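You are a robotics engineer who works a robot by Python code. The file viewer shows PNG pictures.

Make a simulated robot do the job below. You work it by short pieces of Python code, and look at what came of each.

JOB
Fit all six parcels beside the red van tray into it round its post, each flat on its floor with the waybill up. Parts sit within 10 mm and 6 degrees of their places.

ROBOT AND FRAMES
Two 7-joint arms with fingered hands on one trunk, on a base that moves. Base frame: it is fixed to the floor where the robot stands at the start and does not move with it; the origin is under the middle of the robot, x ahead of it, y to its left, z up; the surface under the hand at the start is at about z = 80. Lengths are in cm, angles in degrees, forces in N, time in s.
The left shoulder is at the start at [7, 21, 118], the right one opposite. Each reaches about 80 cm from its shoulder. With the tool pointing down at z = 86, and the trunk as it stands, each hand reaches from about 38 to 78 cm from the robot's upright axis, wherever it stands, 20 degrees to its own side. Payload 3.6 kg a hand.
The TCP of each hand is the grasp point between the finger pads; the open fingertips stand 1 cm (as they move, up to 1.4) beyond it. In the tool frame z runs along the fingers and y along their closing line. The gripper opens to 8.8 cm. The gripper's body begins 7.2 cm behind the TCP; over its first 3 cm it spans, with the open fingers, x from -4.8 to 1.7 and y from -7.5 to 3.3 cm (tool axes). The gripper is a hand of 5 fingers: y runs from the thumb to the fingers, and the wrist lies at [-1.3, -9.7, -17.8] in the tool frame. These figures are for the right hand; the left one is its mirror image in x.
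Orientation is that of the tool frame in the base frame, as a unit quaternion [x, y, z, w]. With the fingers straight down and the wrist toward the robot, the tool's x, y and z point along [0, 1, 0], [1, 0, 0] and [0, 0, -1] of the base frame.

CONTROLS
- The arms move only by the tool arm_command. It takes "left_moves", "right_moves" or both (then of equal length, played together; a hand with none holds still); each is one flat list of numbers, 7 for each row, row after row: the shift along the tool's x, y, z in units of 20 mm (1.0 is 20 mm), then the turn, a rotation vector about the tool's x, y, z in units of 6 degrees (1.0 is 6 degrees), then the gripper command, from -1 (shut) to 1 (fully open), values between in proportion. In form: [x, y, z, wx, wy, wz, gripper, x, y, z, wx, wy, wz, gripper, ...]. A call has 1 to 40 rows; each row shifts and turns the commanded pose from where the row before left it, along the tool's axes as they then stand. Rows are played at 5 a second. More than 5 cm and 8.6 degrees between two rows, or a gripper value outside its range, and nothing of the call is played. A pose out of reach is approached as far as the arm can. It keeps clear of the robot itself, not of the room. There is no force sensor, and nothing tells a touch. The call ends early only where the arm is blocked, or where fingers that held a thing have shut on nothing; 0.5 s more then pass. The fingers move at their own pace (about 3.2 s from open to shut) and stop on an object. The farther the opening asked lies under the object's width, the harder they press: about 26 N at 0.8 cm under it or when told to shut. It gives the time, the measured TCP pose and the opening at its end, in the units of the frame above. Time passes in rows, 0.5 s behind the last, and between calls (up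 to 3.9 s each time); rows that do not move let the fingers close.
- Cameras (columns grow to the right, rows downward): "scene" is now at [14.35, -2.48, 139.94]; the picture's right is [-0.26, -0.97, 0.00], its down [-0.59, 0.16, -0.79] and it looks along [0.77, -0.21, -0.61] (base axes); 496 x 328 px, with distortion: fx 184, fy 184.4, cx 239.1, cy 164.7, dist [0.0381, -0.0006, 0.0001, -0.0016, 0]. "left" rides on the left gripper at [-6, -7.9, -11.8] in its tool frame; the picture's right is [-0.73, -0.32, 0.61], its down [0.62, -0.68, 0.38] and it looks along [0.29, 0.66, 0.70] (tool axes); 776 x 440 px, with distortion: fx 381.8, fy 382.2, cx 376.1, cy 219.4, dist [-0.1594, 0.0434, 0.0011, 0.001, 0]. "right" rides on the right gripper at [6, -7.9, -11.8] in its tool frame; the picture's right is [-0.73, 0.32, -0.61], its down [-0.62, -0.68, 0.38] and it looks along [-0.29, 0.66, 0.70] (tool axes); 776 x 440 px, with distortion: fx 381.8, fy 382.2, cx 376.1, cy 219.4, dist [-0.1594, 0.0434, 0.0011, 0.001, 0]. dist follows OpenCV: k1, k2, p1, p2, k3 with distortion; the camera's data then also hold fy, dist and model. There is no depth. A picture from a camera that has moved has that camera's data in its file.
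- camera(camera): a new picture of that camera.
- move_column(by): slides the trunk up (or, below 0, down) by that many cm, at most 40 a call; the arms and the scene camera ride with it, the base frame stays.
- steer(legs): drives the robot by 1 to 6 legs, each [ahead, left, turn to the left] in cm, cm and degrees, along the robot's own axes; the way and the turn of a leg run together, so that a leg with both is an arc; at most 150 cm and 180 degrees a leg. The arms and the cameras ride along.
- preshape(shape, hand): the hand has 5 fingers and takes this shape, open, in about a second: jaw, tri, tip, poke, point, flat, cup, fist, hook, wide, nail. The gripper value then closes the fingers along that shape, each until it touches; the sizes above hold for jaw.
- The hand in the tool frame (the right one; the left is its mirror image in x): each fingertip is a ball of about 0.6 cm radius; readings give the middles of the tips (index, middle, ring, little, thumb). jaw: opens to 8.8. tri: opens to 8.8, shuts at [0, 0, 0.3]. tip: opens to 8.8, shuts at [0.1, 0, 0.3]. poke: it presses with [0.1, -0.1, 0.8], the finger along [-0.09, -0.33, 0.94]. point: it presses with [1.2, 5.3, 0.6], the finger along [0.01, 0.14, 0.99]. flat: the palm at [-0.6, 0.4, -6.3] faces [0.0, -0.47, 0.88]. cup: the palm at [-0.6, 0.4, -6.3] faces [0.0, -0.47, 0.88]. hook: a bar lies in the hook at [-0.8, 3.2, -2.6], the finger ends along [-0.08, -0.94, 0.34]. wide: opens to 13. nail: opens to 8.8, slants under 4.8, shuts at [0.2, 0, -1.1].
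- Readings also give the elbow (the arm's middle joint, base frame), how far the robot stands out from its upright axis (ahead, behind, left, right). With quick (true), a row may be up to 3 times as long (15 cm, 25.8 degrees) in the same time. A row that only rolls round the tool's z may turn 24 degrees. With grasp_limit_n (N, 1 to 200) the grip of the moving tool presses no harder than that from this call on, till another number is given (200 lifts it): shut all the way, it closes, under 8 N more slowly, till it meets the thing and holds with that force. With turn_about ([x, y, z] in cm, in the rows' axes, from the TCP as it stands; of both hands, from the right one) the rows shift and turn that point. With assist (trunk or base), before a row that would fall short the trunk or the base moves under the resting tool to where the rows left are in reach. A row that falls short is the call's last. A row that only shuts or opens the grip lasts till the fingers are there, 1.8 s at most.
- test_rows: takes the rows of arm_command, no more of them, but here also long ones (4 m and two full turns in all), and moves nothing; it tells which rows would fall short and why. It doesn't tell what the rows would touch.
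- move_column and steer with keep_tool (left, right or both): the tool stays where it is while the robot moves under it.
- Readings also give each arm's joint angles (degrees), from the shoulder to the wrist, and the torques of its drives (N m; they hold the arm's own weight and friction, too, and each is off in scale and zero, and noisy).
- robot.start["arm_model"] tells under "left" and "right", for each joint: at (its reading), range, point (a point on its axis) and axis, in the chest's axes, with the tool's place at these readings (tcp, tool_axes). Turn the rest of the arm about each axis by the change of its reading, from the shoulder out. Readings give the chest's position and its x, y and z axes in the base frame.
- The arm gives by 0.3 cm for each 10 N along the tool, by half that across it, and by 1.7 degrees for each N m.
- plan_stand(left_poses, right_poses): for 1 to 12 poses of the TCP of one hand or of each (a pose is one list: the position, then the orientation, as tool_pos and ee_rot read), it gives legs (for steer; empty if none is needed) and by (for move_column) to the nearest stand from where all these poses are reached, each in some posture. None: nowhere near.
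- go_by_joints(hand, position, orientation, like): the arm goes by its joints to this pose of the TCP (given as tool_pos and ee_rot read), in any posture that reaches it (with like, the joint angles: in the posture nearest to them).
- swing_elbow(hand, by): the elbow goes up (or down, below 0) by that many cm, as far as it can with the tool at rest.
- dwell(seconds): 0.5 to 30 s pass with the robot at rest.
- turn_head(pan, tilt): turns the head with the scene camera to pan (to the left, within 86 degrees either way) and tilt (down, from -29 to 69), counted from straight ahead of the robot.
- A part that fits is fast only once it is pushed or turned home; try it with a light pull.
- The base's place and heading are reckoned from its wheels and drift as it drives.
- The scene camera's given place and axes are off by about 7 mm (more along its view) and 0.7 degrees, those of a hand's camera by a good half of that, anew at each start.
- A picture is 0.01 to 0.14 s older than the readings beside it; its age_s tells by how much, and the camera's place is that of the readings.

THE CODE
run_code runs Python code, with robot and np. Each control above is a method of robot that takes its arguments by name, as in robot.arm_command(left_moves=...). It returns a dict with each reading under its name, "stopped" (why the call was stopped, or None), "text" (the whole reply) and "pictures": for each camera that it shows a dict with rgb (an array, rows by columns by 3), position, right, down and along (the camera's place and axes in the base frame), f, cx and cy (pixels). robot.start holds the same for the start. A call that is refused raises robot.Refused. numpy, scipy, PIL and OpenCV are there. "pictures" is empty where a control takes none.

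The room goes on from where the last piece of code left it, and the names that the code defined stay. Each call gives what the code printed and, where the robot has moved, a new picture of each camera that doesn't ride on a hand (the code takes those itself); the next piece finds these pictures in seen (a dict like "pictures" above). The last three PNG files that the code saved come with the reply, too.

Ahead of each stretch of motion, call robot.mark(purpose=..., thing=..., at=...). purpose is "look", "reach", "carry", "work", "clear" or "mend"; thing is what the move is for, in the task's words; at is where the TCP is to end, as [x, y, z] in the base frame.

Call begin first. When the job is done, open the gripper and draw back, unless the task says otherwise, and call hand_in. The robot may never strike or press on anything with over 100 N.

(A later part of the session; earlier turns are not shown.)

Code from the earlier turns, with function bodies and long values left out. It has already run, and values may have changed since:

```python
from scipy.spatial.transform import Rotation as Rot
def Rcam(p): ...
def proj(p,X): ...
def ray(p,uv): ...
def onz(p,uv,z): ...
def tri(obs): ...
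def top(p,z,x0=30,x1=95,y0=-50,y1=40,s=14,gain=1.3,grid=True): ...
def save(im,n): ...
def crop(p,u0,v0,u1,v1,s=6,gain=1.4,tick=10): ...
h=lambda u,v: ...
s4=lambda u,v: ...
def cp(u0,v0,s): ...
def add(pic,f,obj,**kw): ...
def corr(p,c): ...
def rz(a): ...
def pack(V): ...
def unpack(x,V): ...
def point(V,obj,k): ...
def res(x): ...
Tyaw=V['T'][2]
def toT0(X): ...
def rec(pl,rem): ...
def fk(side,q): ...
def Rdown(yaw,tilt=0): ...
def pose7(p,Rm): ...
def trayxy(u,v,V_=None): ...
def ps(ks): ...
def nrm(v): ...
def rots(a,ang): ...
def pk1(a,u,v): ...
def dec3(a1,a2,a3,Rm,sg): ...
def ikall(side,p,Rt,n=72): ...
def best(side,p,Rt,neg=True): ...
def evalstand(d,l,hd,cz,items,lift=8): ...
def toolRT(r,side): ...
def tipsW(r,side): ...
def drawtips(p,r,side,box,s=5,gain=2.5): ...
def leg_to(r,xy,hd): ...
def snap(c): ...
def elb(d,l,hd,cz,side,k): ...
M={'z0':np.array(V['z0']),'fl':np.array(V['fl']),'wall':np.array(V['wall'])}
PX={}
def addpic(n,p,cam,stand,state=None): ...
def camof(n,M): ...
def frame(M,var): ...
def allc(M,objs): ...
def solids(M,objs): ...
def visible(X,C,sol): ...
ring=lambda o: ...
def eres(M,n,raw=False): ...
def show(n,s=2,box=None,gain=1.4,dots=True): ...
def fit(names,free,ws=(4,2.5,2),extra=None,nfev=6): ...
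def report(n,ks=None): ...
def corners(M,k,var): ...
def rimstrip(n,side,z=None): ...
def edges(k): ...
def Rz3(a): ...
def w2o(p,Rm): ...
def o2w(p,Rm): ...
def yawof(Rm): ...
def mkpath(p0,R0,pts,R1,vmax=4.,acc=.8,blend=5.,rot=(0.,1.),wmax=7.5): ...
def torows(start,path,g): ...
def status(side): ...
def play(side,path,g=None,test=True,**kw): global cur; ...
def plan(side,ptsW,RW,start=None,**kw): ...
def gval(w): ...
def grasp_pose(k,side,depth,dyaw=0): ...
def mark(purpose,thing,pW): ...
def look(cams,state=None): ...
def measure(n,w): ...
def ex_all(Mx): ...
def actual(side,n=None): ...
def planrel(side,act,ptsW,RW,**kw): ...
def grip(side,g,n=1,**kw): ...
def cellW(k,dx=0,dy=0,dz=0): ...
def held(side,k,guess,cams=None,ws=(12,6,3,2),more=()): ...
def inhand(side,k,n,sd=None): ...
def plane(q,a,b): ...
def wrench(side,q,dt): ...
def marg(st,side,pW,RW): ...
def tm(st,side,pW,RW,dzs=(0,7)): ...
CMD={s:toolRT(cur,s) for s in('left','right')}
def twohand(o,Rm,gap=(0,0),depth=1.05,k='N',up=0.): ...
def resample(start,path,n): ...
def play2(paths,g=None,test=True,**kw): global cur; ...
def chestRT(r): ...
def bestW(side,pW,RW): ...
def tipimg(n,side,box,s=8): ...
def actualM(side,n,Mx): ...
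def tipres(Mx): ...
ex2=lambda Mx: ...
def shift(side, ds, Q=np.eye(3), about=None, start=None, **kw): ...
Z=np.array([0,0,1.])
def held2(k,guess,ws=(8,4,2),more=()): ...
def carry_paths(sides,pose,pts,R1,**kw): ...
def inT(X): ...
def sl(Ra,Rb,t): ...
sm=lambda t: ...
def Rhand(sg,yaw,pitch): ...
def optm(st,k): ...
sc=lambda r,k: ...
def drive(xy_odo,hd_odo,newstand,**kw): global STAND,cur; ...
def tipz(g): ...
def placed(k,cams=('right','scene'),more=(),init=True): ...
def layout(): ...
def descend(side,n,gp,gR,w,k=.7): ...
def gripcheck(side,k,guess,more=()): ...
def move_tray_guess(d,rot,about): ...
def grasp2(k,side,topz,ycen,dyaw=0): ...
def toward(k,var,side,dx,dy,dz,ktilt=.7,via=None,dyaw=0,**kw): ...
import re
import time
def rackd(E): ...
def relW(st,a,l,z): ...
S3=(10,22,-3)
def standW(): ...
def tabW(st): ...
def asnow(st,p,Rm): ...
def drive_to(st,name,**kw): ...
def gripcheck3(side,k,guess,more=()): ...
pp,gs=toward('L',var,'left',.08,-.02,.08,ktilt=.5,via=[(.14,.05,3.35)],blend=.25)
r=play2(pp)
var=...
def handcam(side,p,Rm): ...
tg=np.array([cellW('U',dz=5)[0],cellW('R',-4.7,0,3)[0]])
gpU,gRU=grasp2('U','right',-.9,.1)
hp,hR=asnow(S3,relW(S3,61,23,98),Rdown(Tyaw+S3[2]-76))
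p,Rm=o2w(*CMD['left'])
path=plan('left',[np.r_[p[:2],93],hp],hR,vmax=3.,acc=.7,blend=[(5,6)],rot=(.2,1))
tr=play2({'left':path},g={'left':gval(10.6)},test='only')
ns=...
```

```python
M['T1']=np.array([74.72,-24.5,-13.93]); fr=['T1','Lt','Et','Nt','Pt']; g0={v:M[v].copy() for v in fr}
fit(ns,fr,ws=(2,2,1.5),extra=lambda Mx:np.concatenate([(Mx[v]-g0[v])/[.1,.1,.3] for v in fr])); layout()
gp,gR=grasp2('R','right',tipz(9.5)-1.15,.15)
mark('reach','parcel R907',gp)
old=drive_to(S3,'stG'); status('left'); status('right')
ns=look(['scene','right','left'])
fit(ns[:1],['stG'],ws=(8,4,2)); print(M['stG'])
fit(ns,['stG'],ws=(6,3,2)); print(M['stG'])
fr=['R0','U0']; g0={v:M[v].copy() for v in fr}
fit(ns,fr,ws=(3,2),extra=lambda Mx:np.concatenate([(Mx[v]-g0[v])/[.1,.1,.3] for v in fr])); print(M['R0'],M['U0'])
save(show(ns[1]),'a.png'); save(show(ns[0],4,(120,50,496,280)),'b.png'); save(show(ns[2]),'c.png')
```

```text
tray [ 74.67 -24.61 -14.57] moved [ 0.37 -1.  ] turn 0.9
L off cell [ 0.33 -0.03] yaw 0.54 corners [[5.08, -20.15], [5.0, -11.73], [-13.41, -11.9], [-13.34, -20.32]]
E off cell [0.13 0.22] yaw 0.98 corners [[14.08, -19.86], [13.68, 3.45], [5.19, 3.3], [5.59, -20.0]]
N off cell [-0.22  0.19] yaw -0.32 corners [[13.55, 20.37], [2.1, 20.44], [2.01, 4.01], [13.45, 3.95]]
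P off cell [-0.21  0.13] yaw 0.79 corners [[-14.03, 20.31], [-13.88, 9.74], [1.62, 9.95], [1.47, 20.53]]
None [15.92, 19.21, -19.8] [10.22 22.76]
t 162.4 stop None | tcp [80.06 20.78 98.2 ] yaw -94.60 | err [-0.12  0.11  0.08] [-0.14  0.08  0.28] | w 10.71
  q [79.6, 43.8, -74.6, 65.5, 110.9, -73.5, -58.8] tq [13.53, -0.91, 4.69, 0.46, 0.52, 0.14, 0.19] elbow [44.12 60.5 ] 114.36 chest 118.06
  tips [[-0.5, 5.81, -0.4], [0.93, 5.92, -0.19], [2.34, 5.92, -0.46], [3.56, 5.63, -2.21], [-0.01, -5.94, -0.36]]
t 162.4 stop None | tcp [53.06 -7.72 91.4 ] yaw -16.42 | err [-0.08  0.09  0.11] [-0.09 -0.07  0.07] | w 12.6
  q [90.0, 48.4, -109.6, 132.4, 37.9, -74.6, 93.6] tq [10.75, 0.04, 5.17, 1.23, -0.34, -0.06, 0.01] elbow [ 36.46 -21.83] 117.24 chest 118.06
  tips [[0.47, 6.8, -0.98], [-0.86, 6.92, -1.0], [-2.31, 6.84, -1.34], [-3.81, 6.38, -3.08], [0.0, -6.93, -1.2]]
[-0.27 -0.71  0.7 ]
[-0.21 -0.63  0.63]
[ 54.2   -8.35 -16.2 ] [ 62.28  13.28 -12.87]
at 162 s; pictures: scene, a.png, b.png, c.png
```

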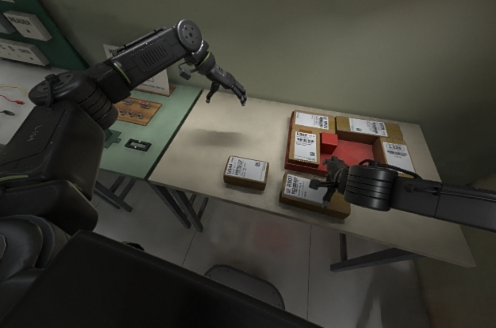

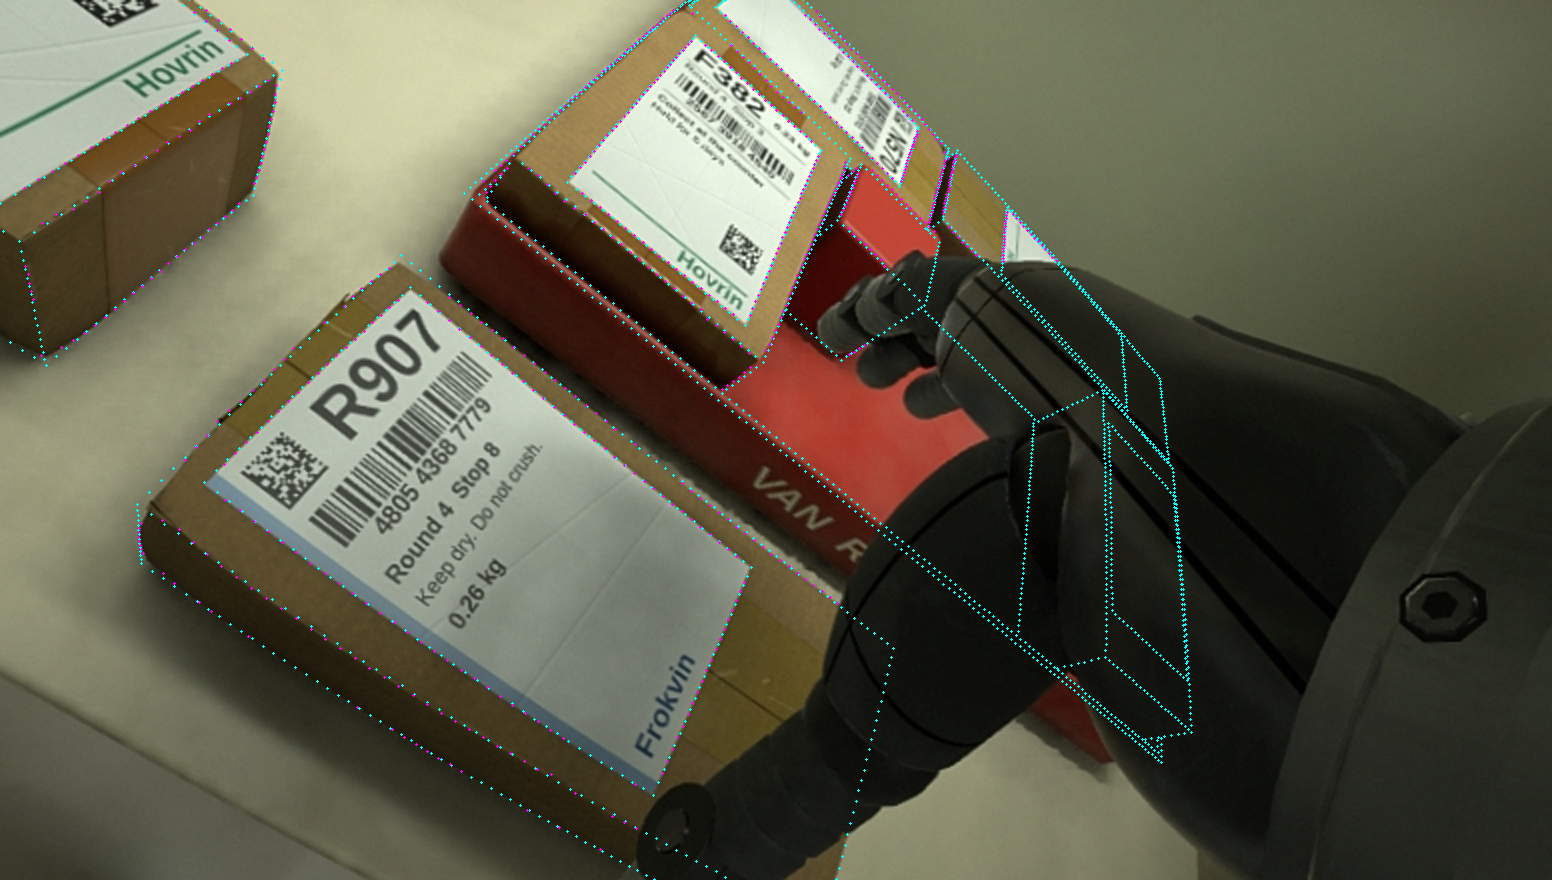

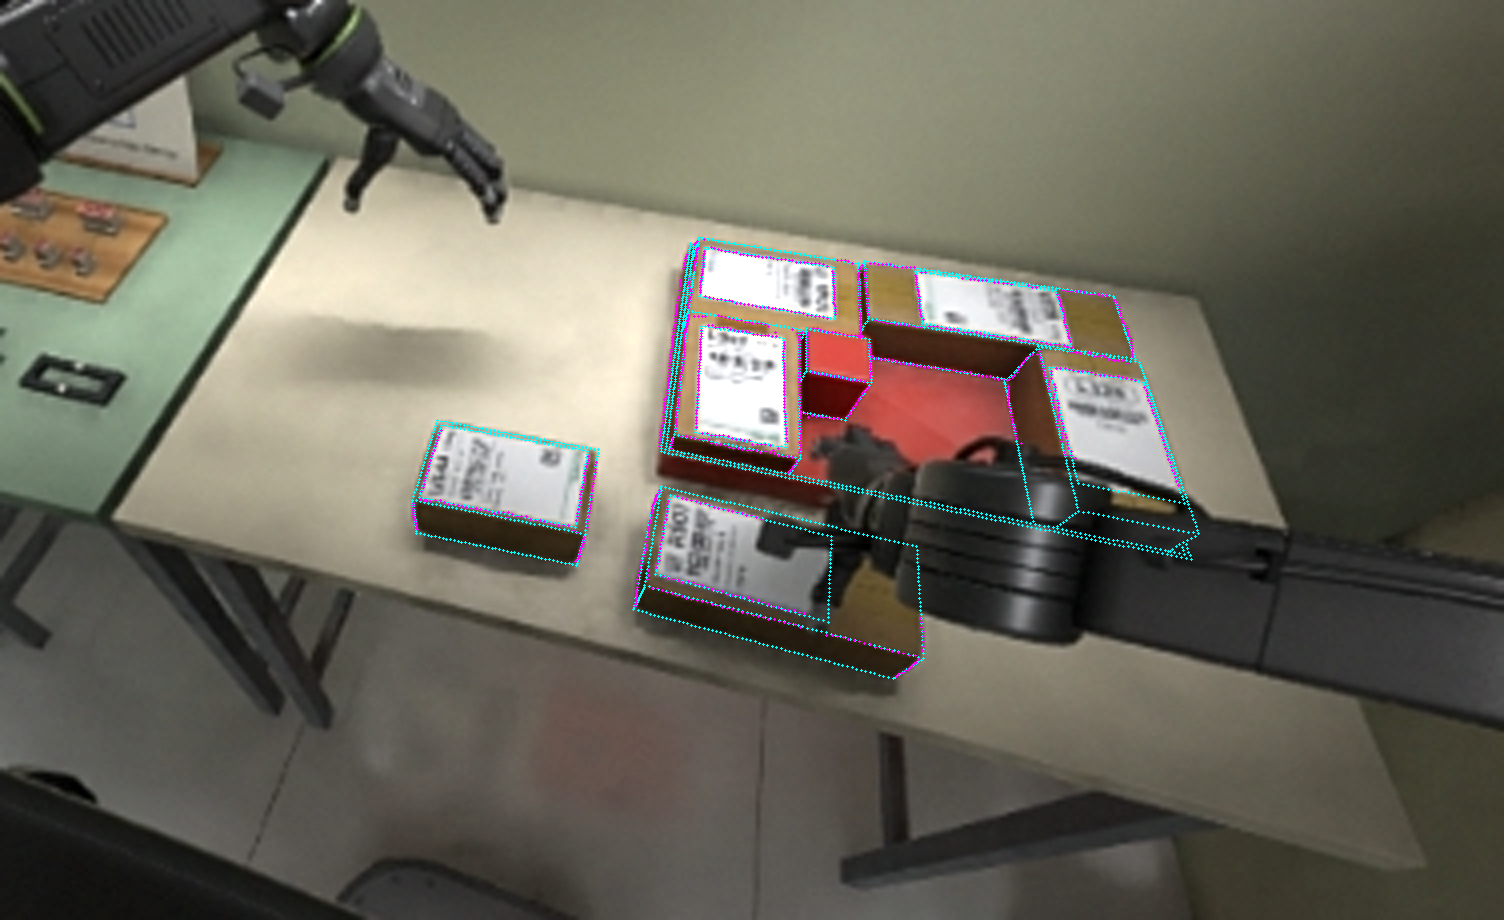

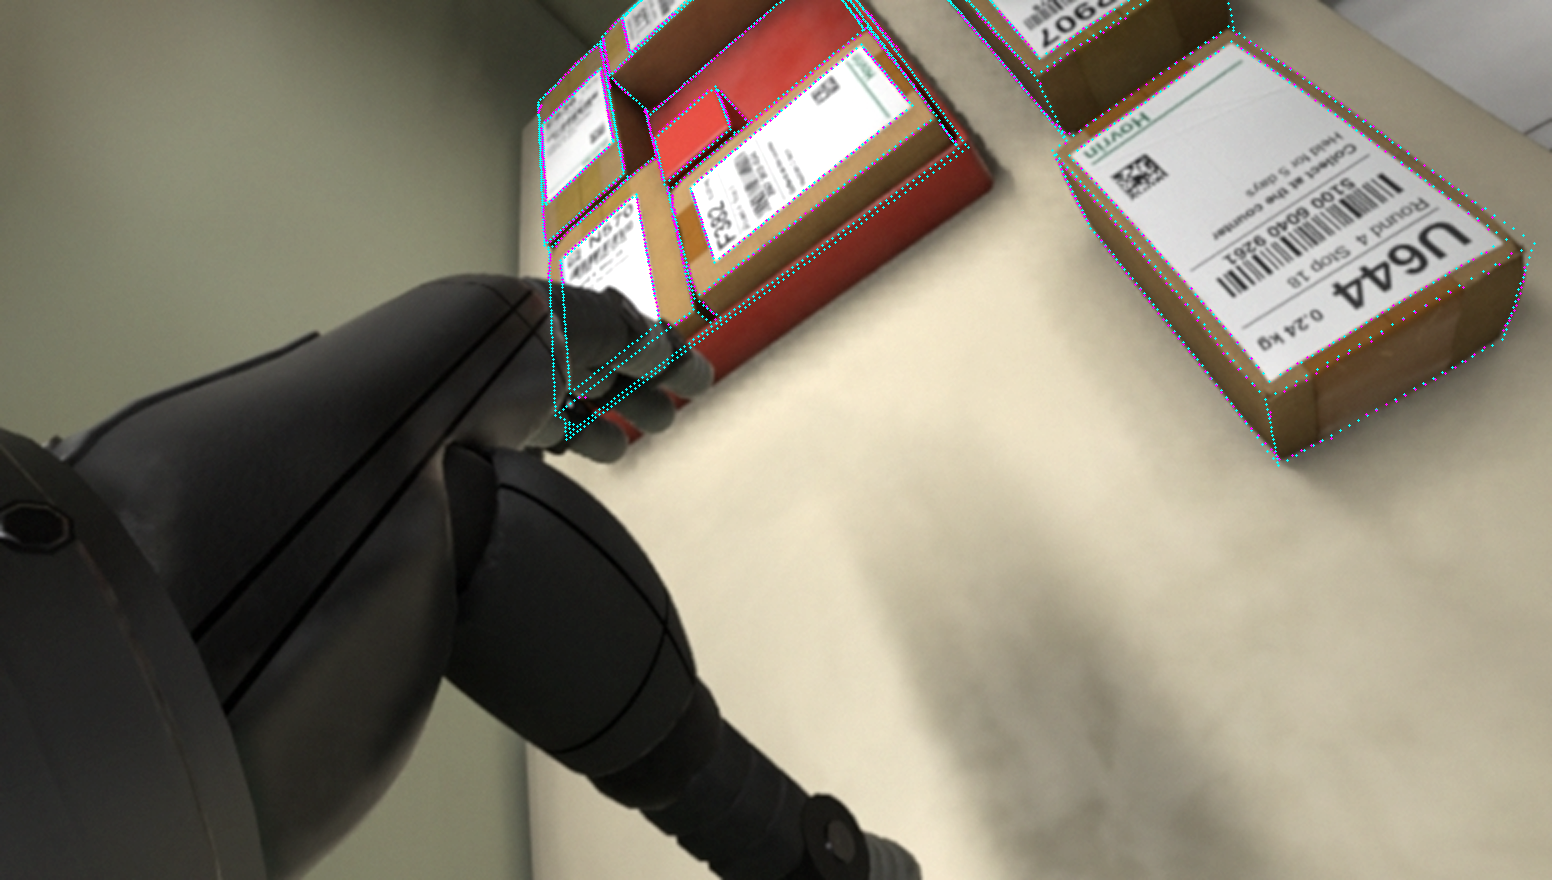

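```python
nsG=ns; print(tipz(9.5))
gp,gR=grasp2('R','right',tipz(9.5)-1.2,.25)
mark('reach','parcel R907',gp)
r=descend('right',ns[1],gp,gR,11.8)
if r is None:
    grip('right',-1,2,grasp_limit_n=200)
    ns,var=gripcheck('right','R',frame(M,'R0'))
```

```text
-0.0475000000000001
offset [-0.05  0.13  0.11]
test: 10 rows; every row is in reach
right fingertips at the last pose, as now bent (base frame): [[60.8, -9.5, 84.5], [60.5, -10.8, 84.5], [60.1, -12.2, 84.8], [59.2, -13.5, 86.6], [47.5, -5.9, 84.8]]
t 165.0 stop None | tcp [53.99 -7.98 83.65] yaw -16.21 | err [-0.15 -0.08  0.16] [-0.29 -0.17  0.08] | w 11.97
  q [83.7, 43.1, -117.5, 123.4, 26.9, -67.7, 99.5] tq [10.64, -0.15, 5.1, 1.77, -0.34, -0.16, 0.03] elbow [ 38.09 -20.  ] 113.99 chest 118.01
  tips [[0.54, 6.41, -0.65], [-0.86, 6.54, -0.56], [-2.31, 6.55, -0.99], [-3.7, 6.08, -2.58], [-0.04, -6.49, -0.76]]
t 167.1 stop None | tcp [53.9  -7.88 83.82] yaw -16.11 | err [-0.24  0.02  0.33] [-0.11 -0.03  0.17] | w 9.33
  q [83.9, 43.1, -117.5, 123.5, 27.2, -67.6, 99.2] tq [10.62, 0.83, 4.52, 0.9, -0.39, -0.17, 0.08] elbow [ 37.98 -20.1 ] 114.14 chest 118.02
  tips [[0.49, 5.36, -0.12], [-0.88, 5.36, 0.28], [-2.28, 5.41, -0.1], [-3.59, 4.65, -1.5], [-0.03, -5.08, -0.03]]
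Rh46 [ 54.05  -8.29  80.02  -0.15  -0.32 -16.76] sd [0.05 0.03 0.04 0.22 0.26 0.19] 
  top centre in tool [-0.44  0.26 -0.93] up in tool (deg) [ 0.12 -0.42] yaw rel -0.60 j [-0.11 -0.02 -0.06  0.06  0.16  0.02]
  from its cell (far,left,up) [-15.06  11.6   -0.59] rot [-0.15 -0.32 -2.19]
tips in parcel [[5.08, 0.98, 3.9], [5.09, -0.39, 3.5], [5.16, -1.79, 3.87], [4.42, -3.11, 5.27], [-5.36, 0.35, 3.88]] half [ 4.75 10.21] h 4.739007152344391
tips in tray [[-18.96, 11.4, 3.87], [-19.0, 10.03, 3.47], [-18.99, 8.63, 3.85], [-19.78, 7.34, 5.25], [-29.41, 11.17, 3.8]]
bottom in tray [[-18.92, 20.62, -0.06], [-28.41, 20.98, -0.11], [-29.19, 0.58, -0.06], [-19.7, 0.22, -0.0]]
at 167 s; pictures: scene, a.png, b.png
```

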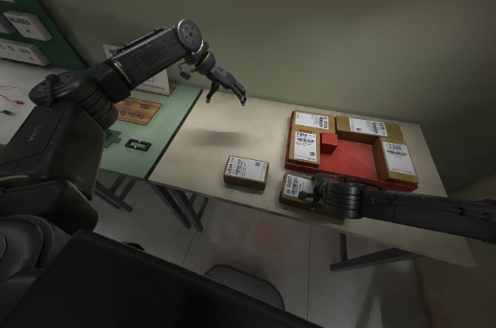

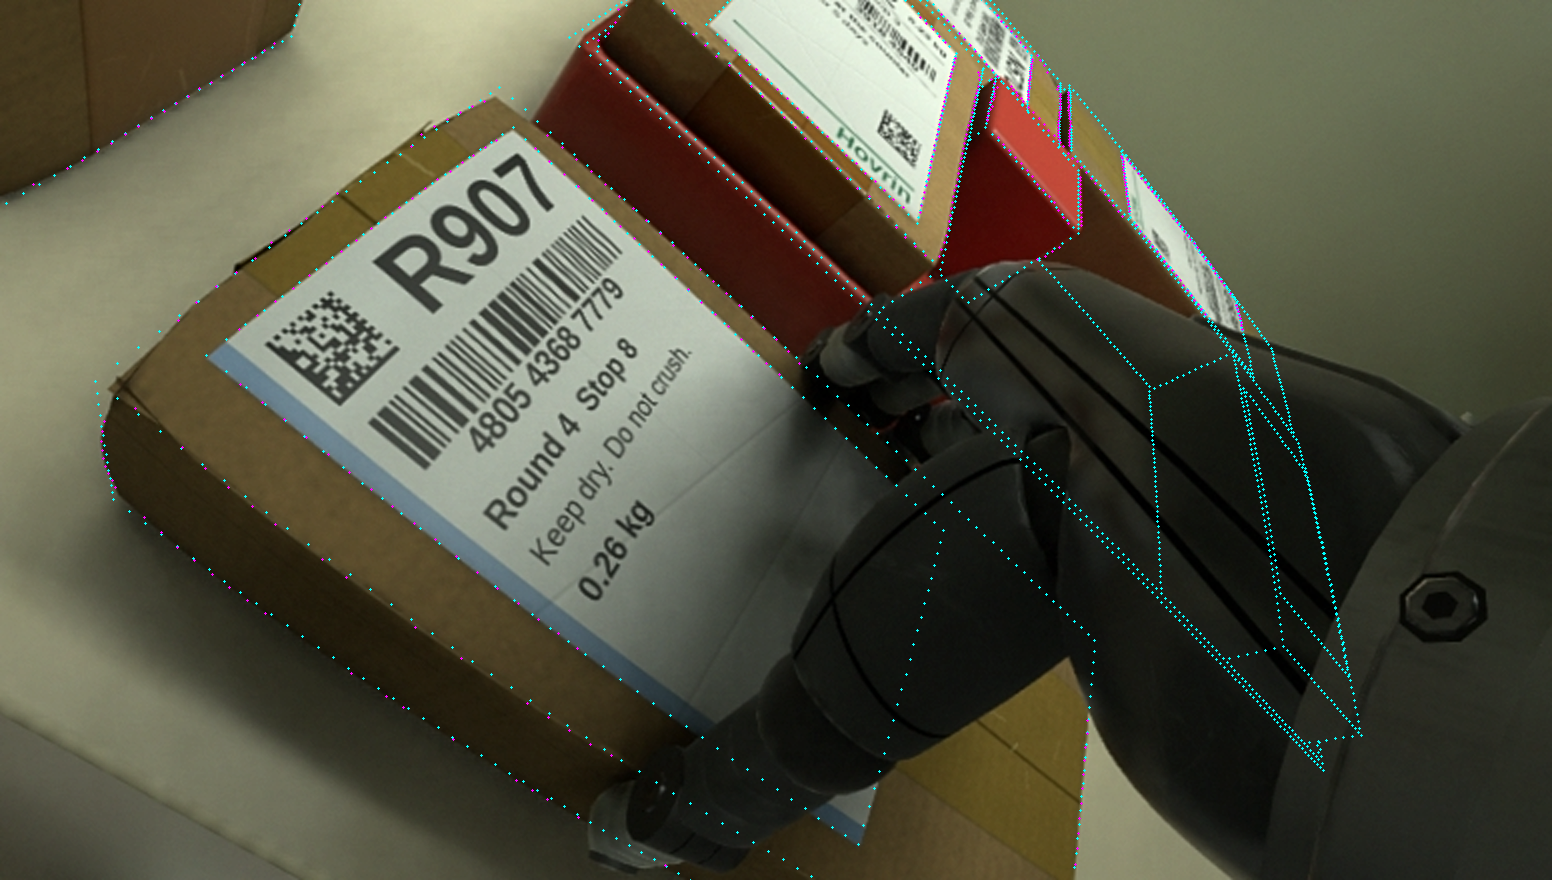

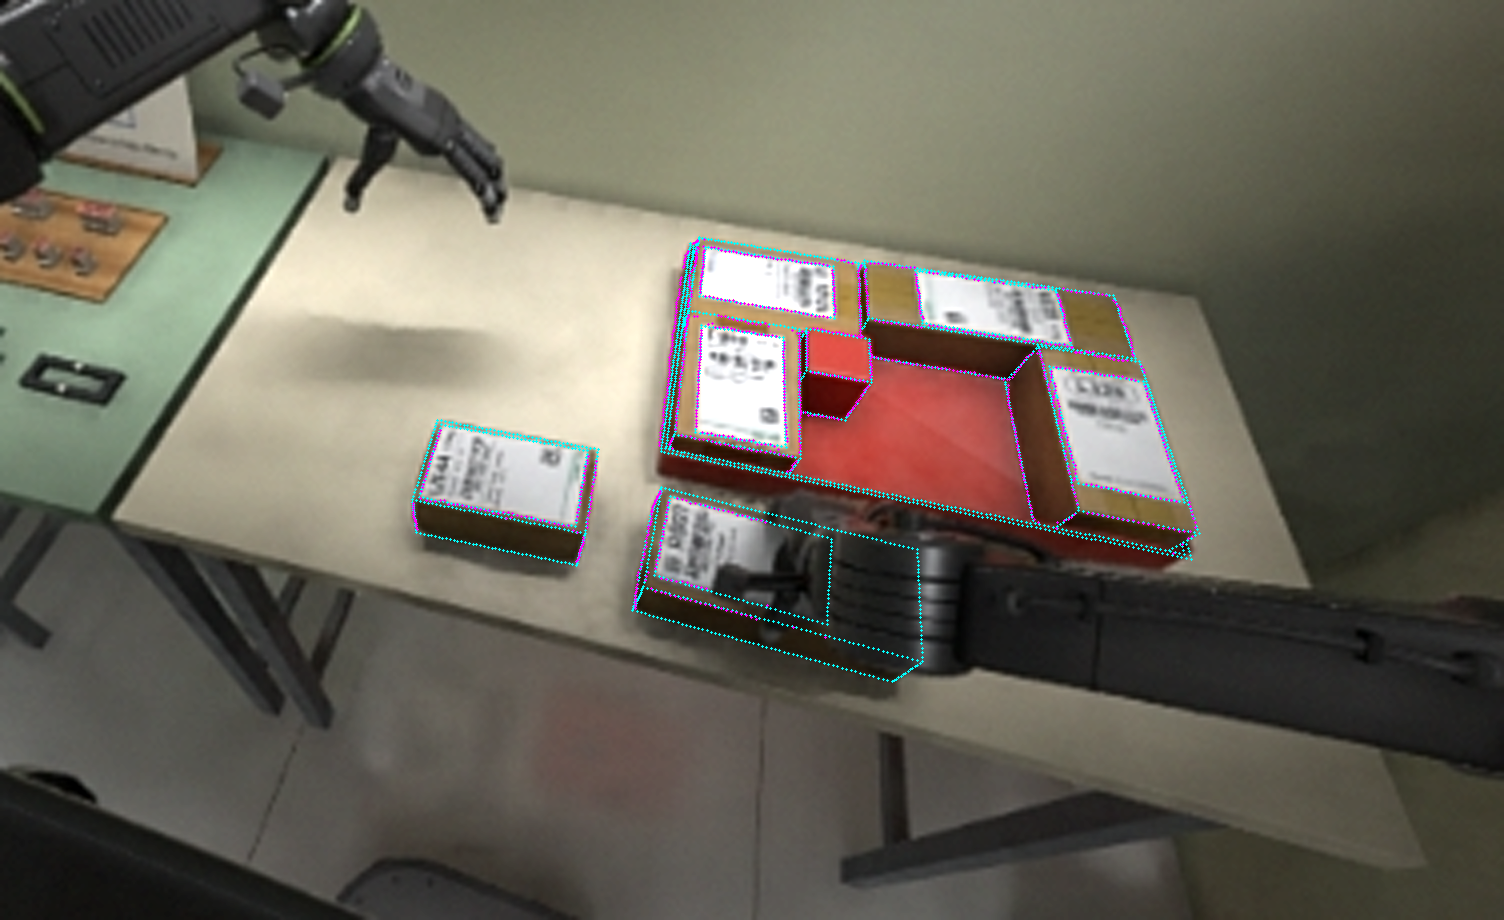

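```python
c,Rc=cellW('R')
mark('carry','parcel R907',c+Z*3.8)
play2({'right':shift('right',[Z*2.6],vmax=.9,acc=.35)})
o,Rm=frame(M,var)
ns,var=gripcheck('right','R',(o+Z*2.2,Rm))
```

```text
test: 6 rows; every row is in reach
right fingertips at the last pose, as now bent (base frame): [[59.5, -9.1, 86.2], [59.0, -10.4, 85.8], [58.6, -11.7, 86.2], [57.5, -12.7, 87.6], [49.3, -6.5, 86.2]]
t 168.9 stop None | tcp [54.11 -8.03 86.3 ] yaw -16.37 | err [-0.03 -0.13  0.21] [-0.13 -0.19 -0.08] | w 8.55
  q [86.5, 44.3, -115.6, 125.9, 30.9, -69.3, 97.4] tq [11.98, -0.25, 6.03, 1.85, -0.53, -0.2, 0.05] elbow [ 37.85 -20.43] 115.33 chest 118.06
  tips [[0.5, 5.49, -0.07], [-0.89, 5.36, 0.3], [-2.28, 5.41, -0.1], [-3.59, 4.65, -1.5], [-0.01, -5.15, 0.11]]
Rh47 [ 54.42  -8.31  82.41   0.04  -1.71 -17.15] sd [0.05 0.02 0.04 0.23 0.31 0.18] 
  top centre in tool [-0.39  0.29 -0.76] up in tool (deg) [ 0.15 -1.61] yaw rel -0.70 j [-0.12 -0.09 -0.16  0.13  0.08  0.18]
  from its cell (far,left,up) [-14.69  11.67   1.81] rot [ 0.01 -1.71 -2.57]
tips in parcel [[5.17, 0.95, 3.91], [5.05, -0.44, 3.54], [5.12, -1.83, 3.93], [4.42, -3.15, 5.35], [-5.46, 0.31, 4.03]] half [ 4.75 10.21] h 4.739007152344391
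tips in tray [[-18.61, 11.4, 6.4], [-18.78, 10.01, 6.02], [-18.78, 8.62, 6.42], [-19.58, 7.33, 7.82], [-29.26, 11.23, 6.2]]
bottom in tray [[-18.49, 20.66, 2.49], [-27.98, 21.09, 2.2], [-28.9, 0.69, 2.19], [-19.41, 0.26, 2.47]]
at 169 s; pictures: scene, a.png, b.png
```

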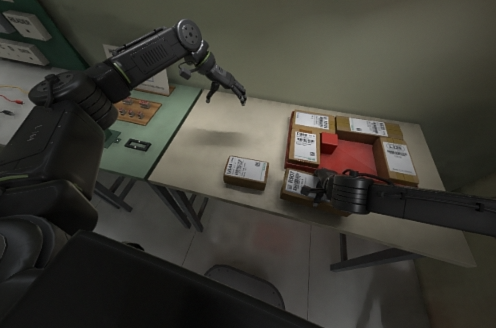

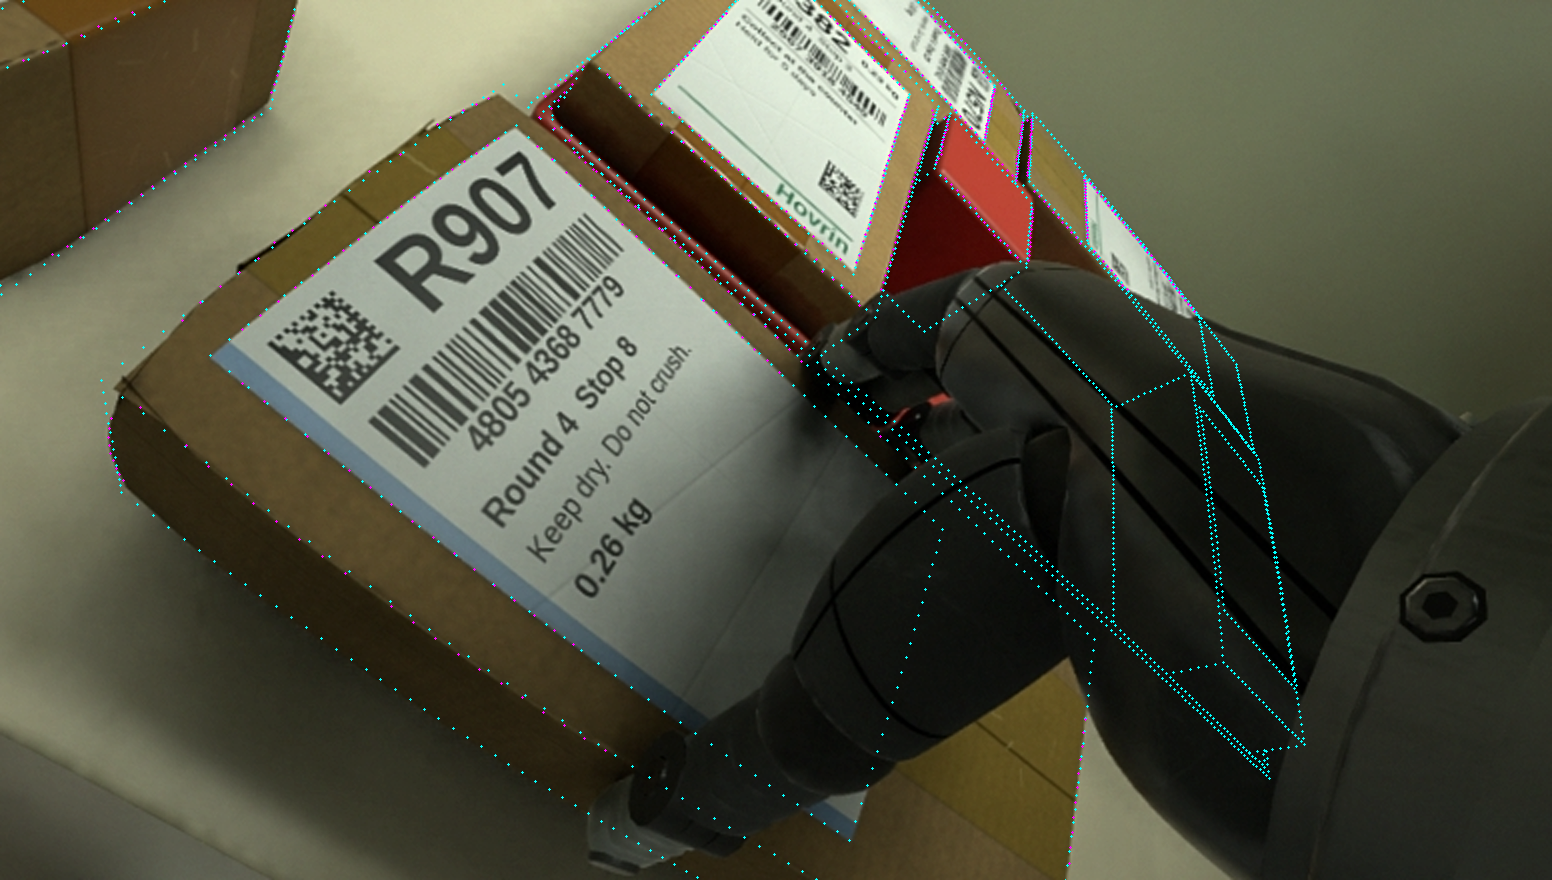

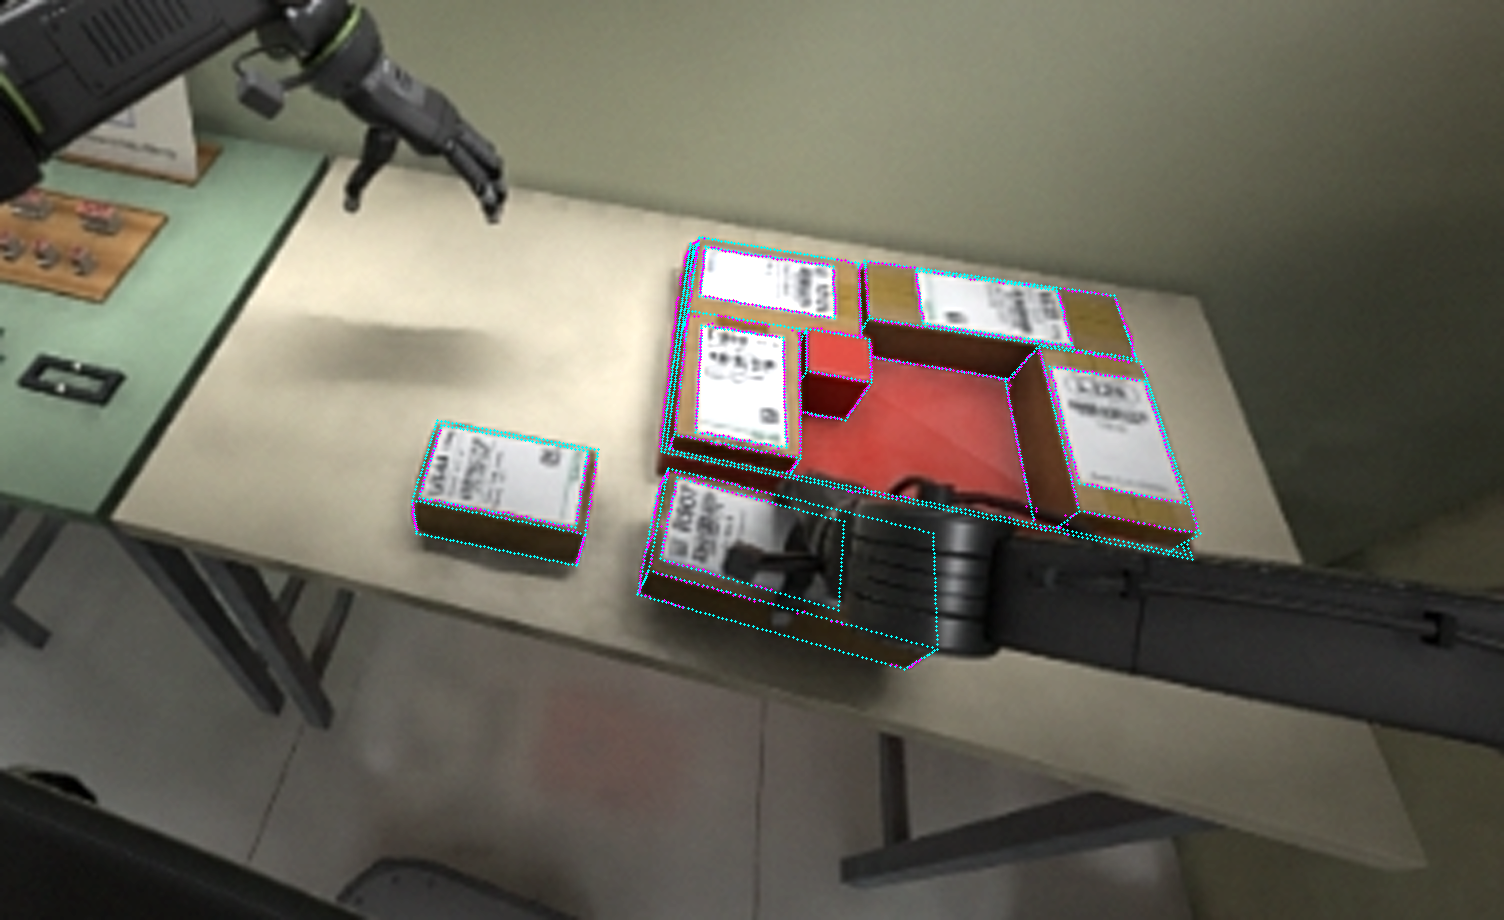

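```python
n_old=ns
ns,var=gripcheck('right','R',frame(M,var))
import cv2
def flow(n1,n2,box):
    x0,y0,x1,y1=box; a,b=[cv2.cvtColor(PX[n]['p']['rgb'],cv2.COLOR_RGB2GRAY)[y0:y1,x0:x1].astype(np.float32) for n in (n1,n2)]
    return np.round(cv2.phaseCorrelate(a,b,cv2.createHanningWindow(a.shape[::-1],cv2.CV_32F))[0],2)
print('label shift px',flow(n_old[0],ns[0],(140,110,330,280)))
allp=[n for n in PX if PX[n]['objs'].get('T')=='T1' and int(re.sub(r'\D','',n) or 0)>=37]; print(allp)
fr=['T1','Lt','Et','Nt','Pt','stF','stG']; M['T1']=np.array([74.7,-24.55,-14.1]); g0={v:M[v].copy() for v in fr}
t0=time.time(); fit(allp,fr,ws=(2,1.5),extra=lambda Mx:np.concatenate([(Mx[v]-g0[v])/[.2,.2,.5] for v in fr])); layout(); print(M['stG'],time.time()-t0)
```

```text
Rh48 [ 54.42  -8.31  82.42   0.07  -1.69 -17.15] sd [0.04 0.02 0.04 0.22 0.27 0.18] 
  top centre in tool [-0.39  0.29 -0.76] up in tool (deg) [ 0.13 -1.58] yaw rel -0.70 j [-0.12 -0.09 -0.17  0.13  0.07  0.19]
  from its cell (far,left,up) [-14.7   11.68   1.81] rot [ 0.03 -1.69 -2.57]
tips in parcel [[5.17, 0.95, 3.91], [5.05, -0.44, 3.54], [5.13, -1.83, 3.93], [4.42, -3.15, 5.35], [-5.46, 0.31, 4.02]] half [ 4.75 10.21] h 4.739007152344391
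tips in tray [[-18.61, 11.4, 6.4], [-18.78, 10.01, 6.02], [-18.78, 8.62, 6.42], [-19.58, 7.33, 7.82], [-29.26, 11.24, 6.2]]
bottom in tray [[-18.5, 20.66, 2.49], [-27.99, 21.09, 2.21], [-28.9, 0.69, 2.19], [-19.42, 0.27, 2.47]]
label shift px [-0. -0.]
['R37', 'S37', 'L37', 'L38', 'S38', 'L39', 'S39', 'L40', 'S40', 'S41', 'R41', 'L41', 'L42', 'S42', 'R42', 'L43', 'S43', 'R43', 'R44', 'S44', 'L44', 'S45', 'R45', 'L45', 'R46', 'S46', 'R47', 'S47', 'R48', 'S48']
tray [ 74.67 -24.6  -13.93] moved [ 0.38 -1.  ] turn 1.5
L off cell [0.12 0.03] yaw -0.15 corners [[4.81, -20.2], [4.83, -11.78], [-13.58, -11.74], [-13.6, -20.15]]
E off cell [-0.03  0.11] yaw 0.42 corners [[13.8, -20.01], [13.63, 3.29], [5.14, 3.23], [5.31, -20.08]]
N off cell [-0.1   0.06] yaw -1.04 corners [[13.77, 20.17], [2.33, 20.38], [2.03, 3.96], [13.47, 3.75]]
P off cell [-0.02  0.18] yaw 0.00 corners [[-13.77, 20.47], [-13.77, 9.89], [1.73, 9.89], [1.73, 20.47]]
[-0.21 -0.53  0.57] 11.768634557723999
at 169 s; pictures: a.png, b.png
```

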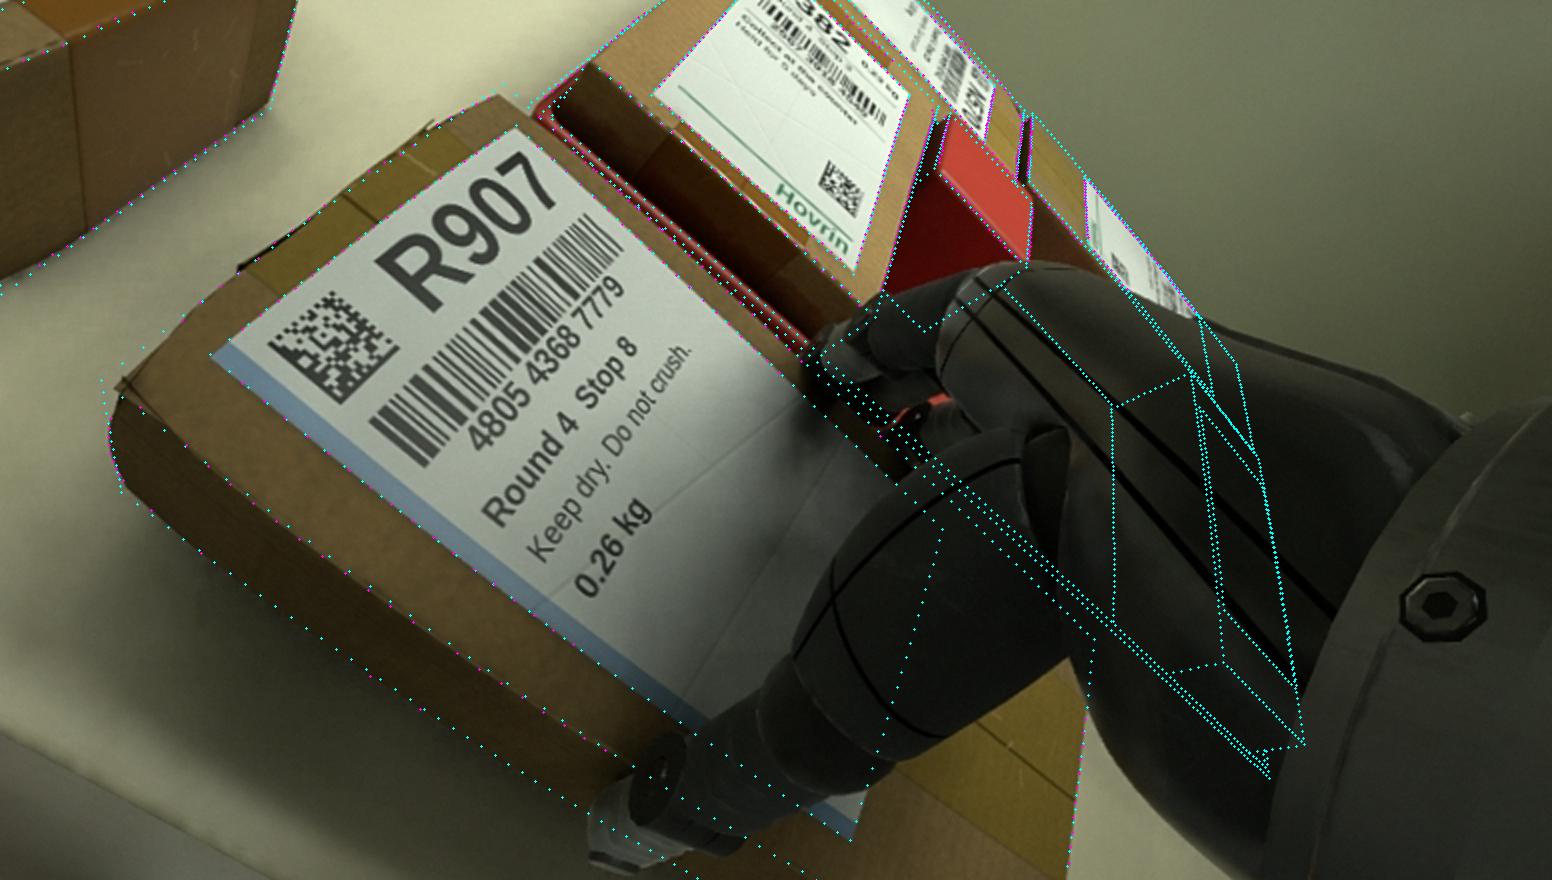

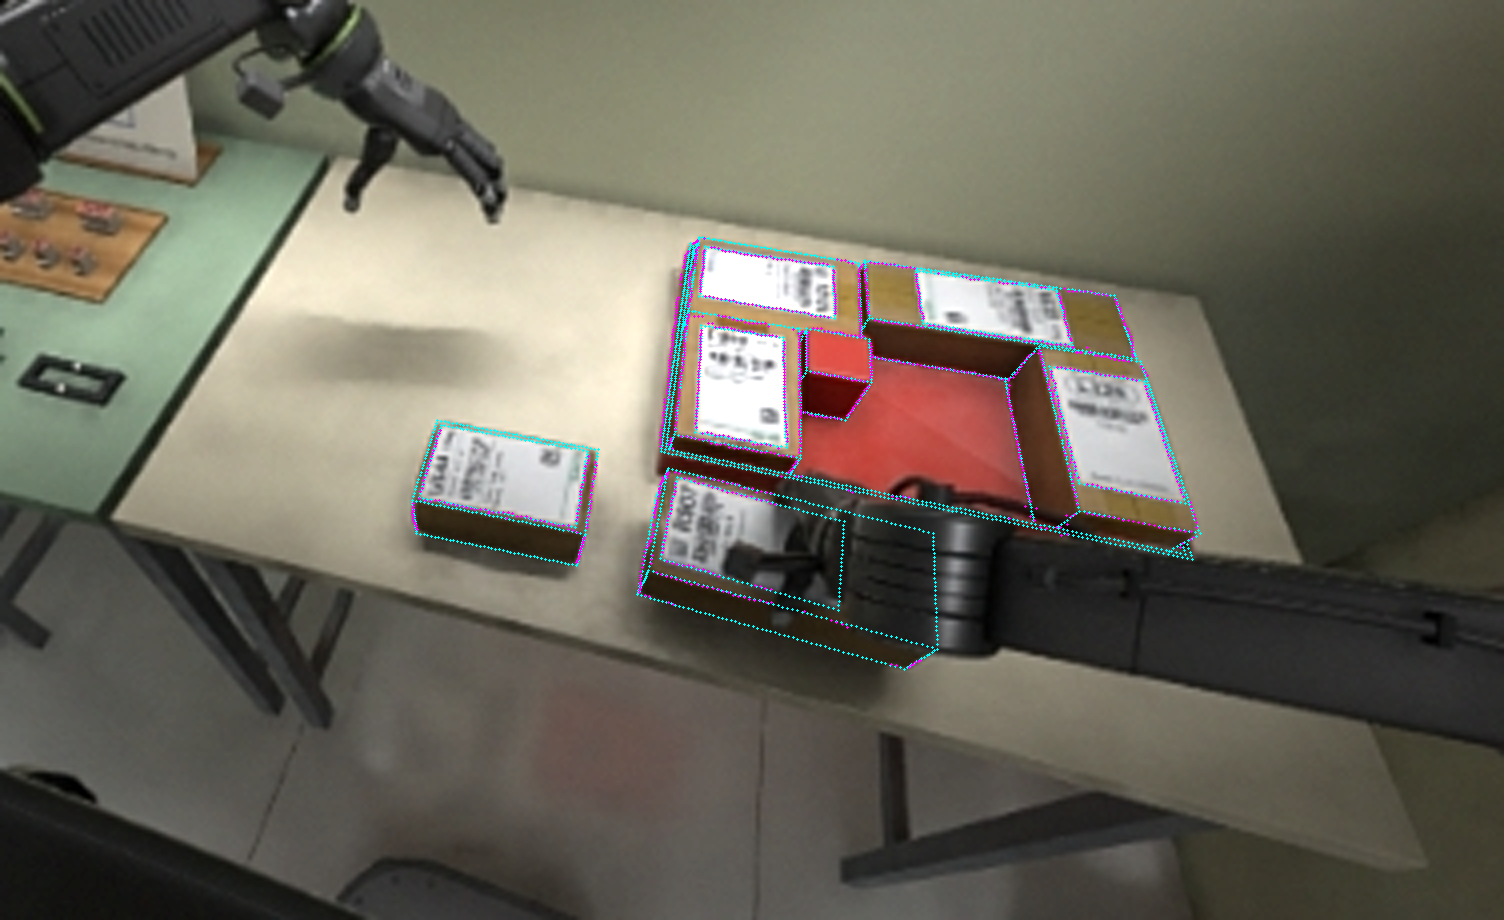

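```python
o,Rm=frame(M,var); c,Rc=cellW('R',0,.05,6.1)
rv=Rot.from_matrix(Rc@Rm.T).as_rotvec()*[.8,.8,1]; R1=Rot.from_rotvec(rv).as_matrix()@Rm
pp=carry_paths(['right'],(o,Rm),[np.r_[o[:2],88.],np.r_[c[:2],88.],c],R1,vmax=2.,acc=.35,blend=[(3,3.5),(4,1.)],rot=(.1,.9))
r=play2(pp)
if r is None:
    ns,var=gripcheck3('right','R',(c,R1)); save(show(ns[1],9,(270,100,430,210)),'b.png')
```

```text
test: 18 rows; every row is in reach
right fingertips at the last pose, as now bent (base frame): [[70.8, -24.0, 90.4], [70.4, -25.3, 90.0], [70.1, -26.7, 90.4], [69.0, -27.8, 91.8], [60.4, -21.9, 90.5]]
t 173.1 stop None | tcp [ 65.32 -22.98  90.44] yaw -13.39 | err [-0.17 -0.06  0.05] [-0.01 -0.18 -0.27] | w 8.61
  q [94.5, 47.6, -113.5, 92.6, 61.6, -44.5, 55.4] tq [14.2, 0.09, 6.94, -0.15, -0.28, 0.34, 0.05] elbow [ 36.55 -21.67] 118.52 chest 118.02
  tips [[0.51, 5.41, -0.11], [-0.92, 5.41, 0.16], [-2.25, 5.31, -0.1], [-3.62, 4.4, -1.35], [0.04, -5.23, 0.08]]
Rh49 [ 65.45 -23.35  86.59   0.8    0.26 -13.52] sd [0.03 0.02 0.03 0.2  0.2  0.16] 
  top centre in tool [-0.47  0.21 -0.91] up in tool (deg) [-0.69 -1.1 ] yaw rel -0.09 j [-0.1  -0.03 -0.02  0.05  0.12  0.04]
  from its cell (far,left,up) [-0.26 -0.    5.98] rot [0.8  0.26 0.4 ]
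tips in parcel [[5.18, 0.98, 3.83], [5.18, -0.46, 3.58], [5.09, -1.78, 3.85], [4.2, -3.14, 5.14], [-5.46, 0.49, 3.85]] half [ 4.75 10.21] h 4.739007152344391
tips in tray [[-4.06, -0.04, 10.33], [-4.06, -1.47, 10.06], [-4.14, -2.8, 10.32], [-5.01, -4.18, 11.59], [-14.7, -0.6, 10.4]]
bottom in tray [[-4.58, 9.24, 6.63], [-14.08, 9.17, 6.68], [-13.94, -11.24, 6.39], [-4.44, -11.18, 6.35]]
at 173 s; pictures: scene, a.png, c.png, b.png
```

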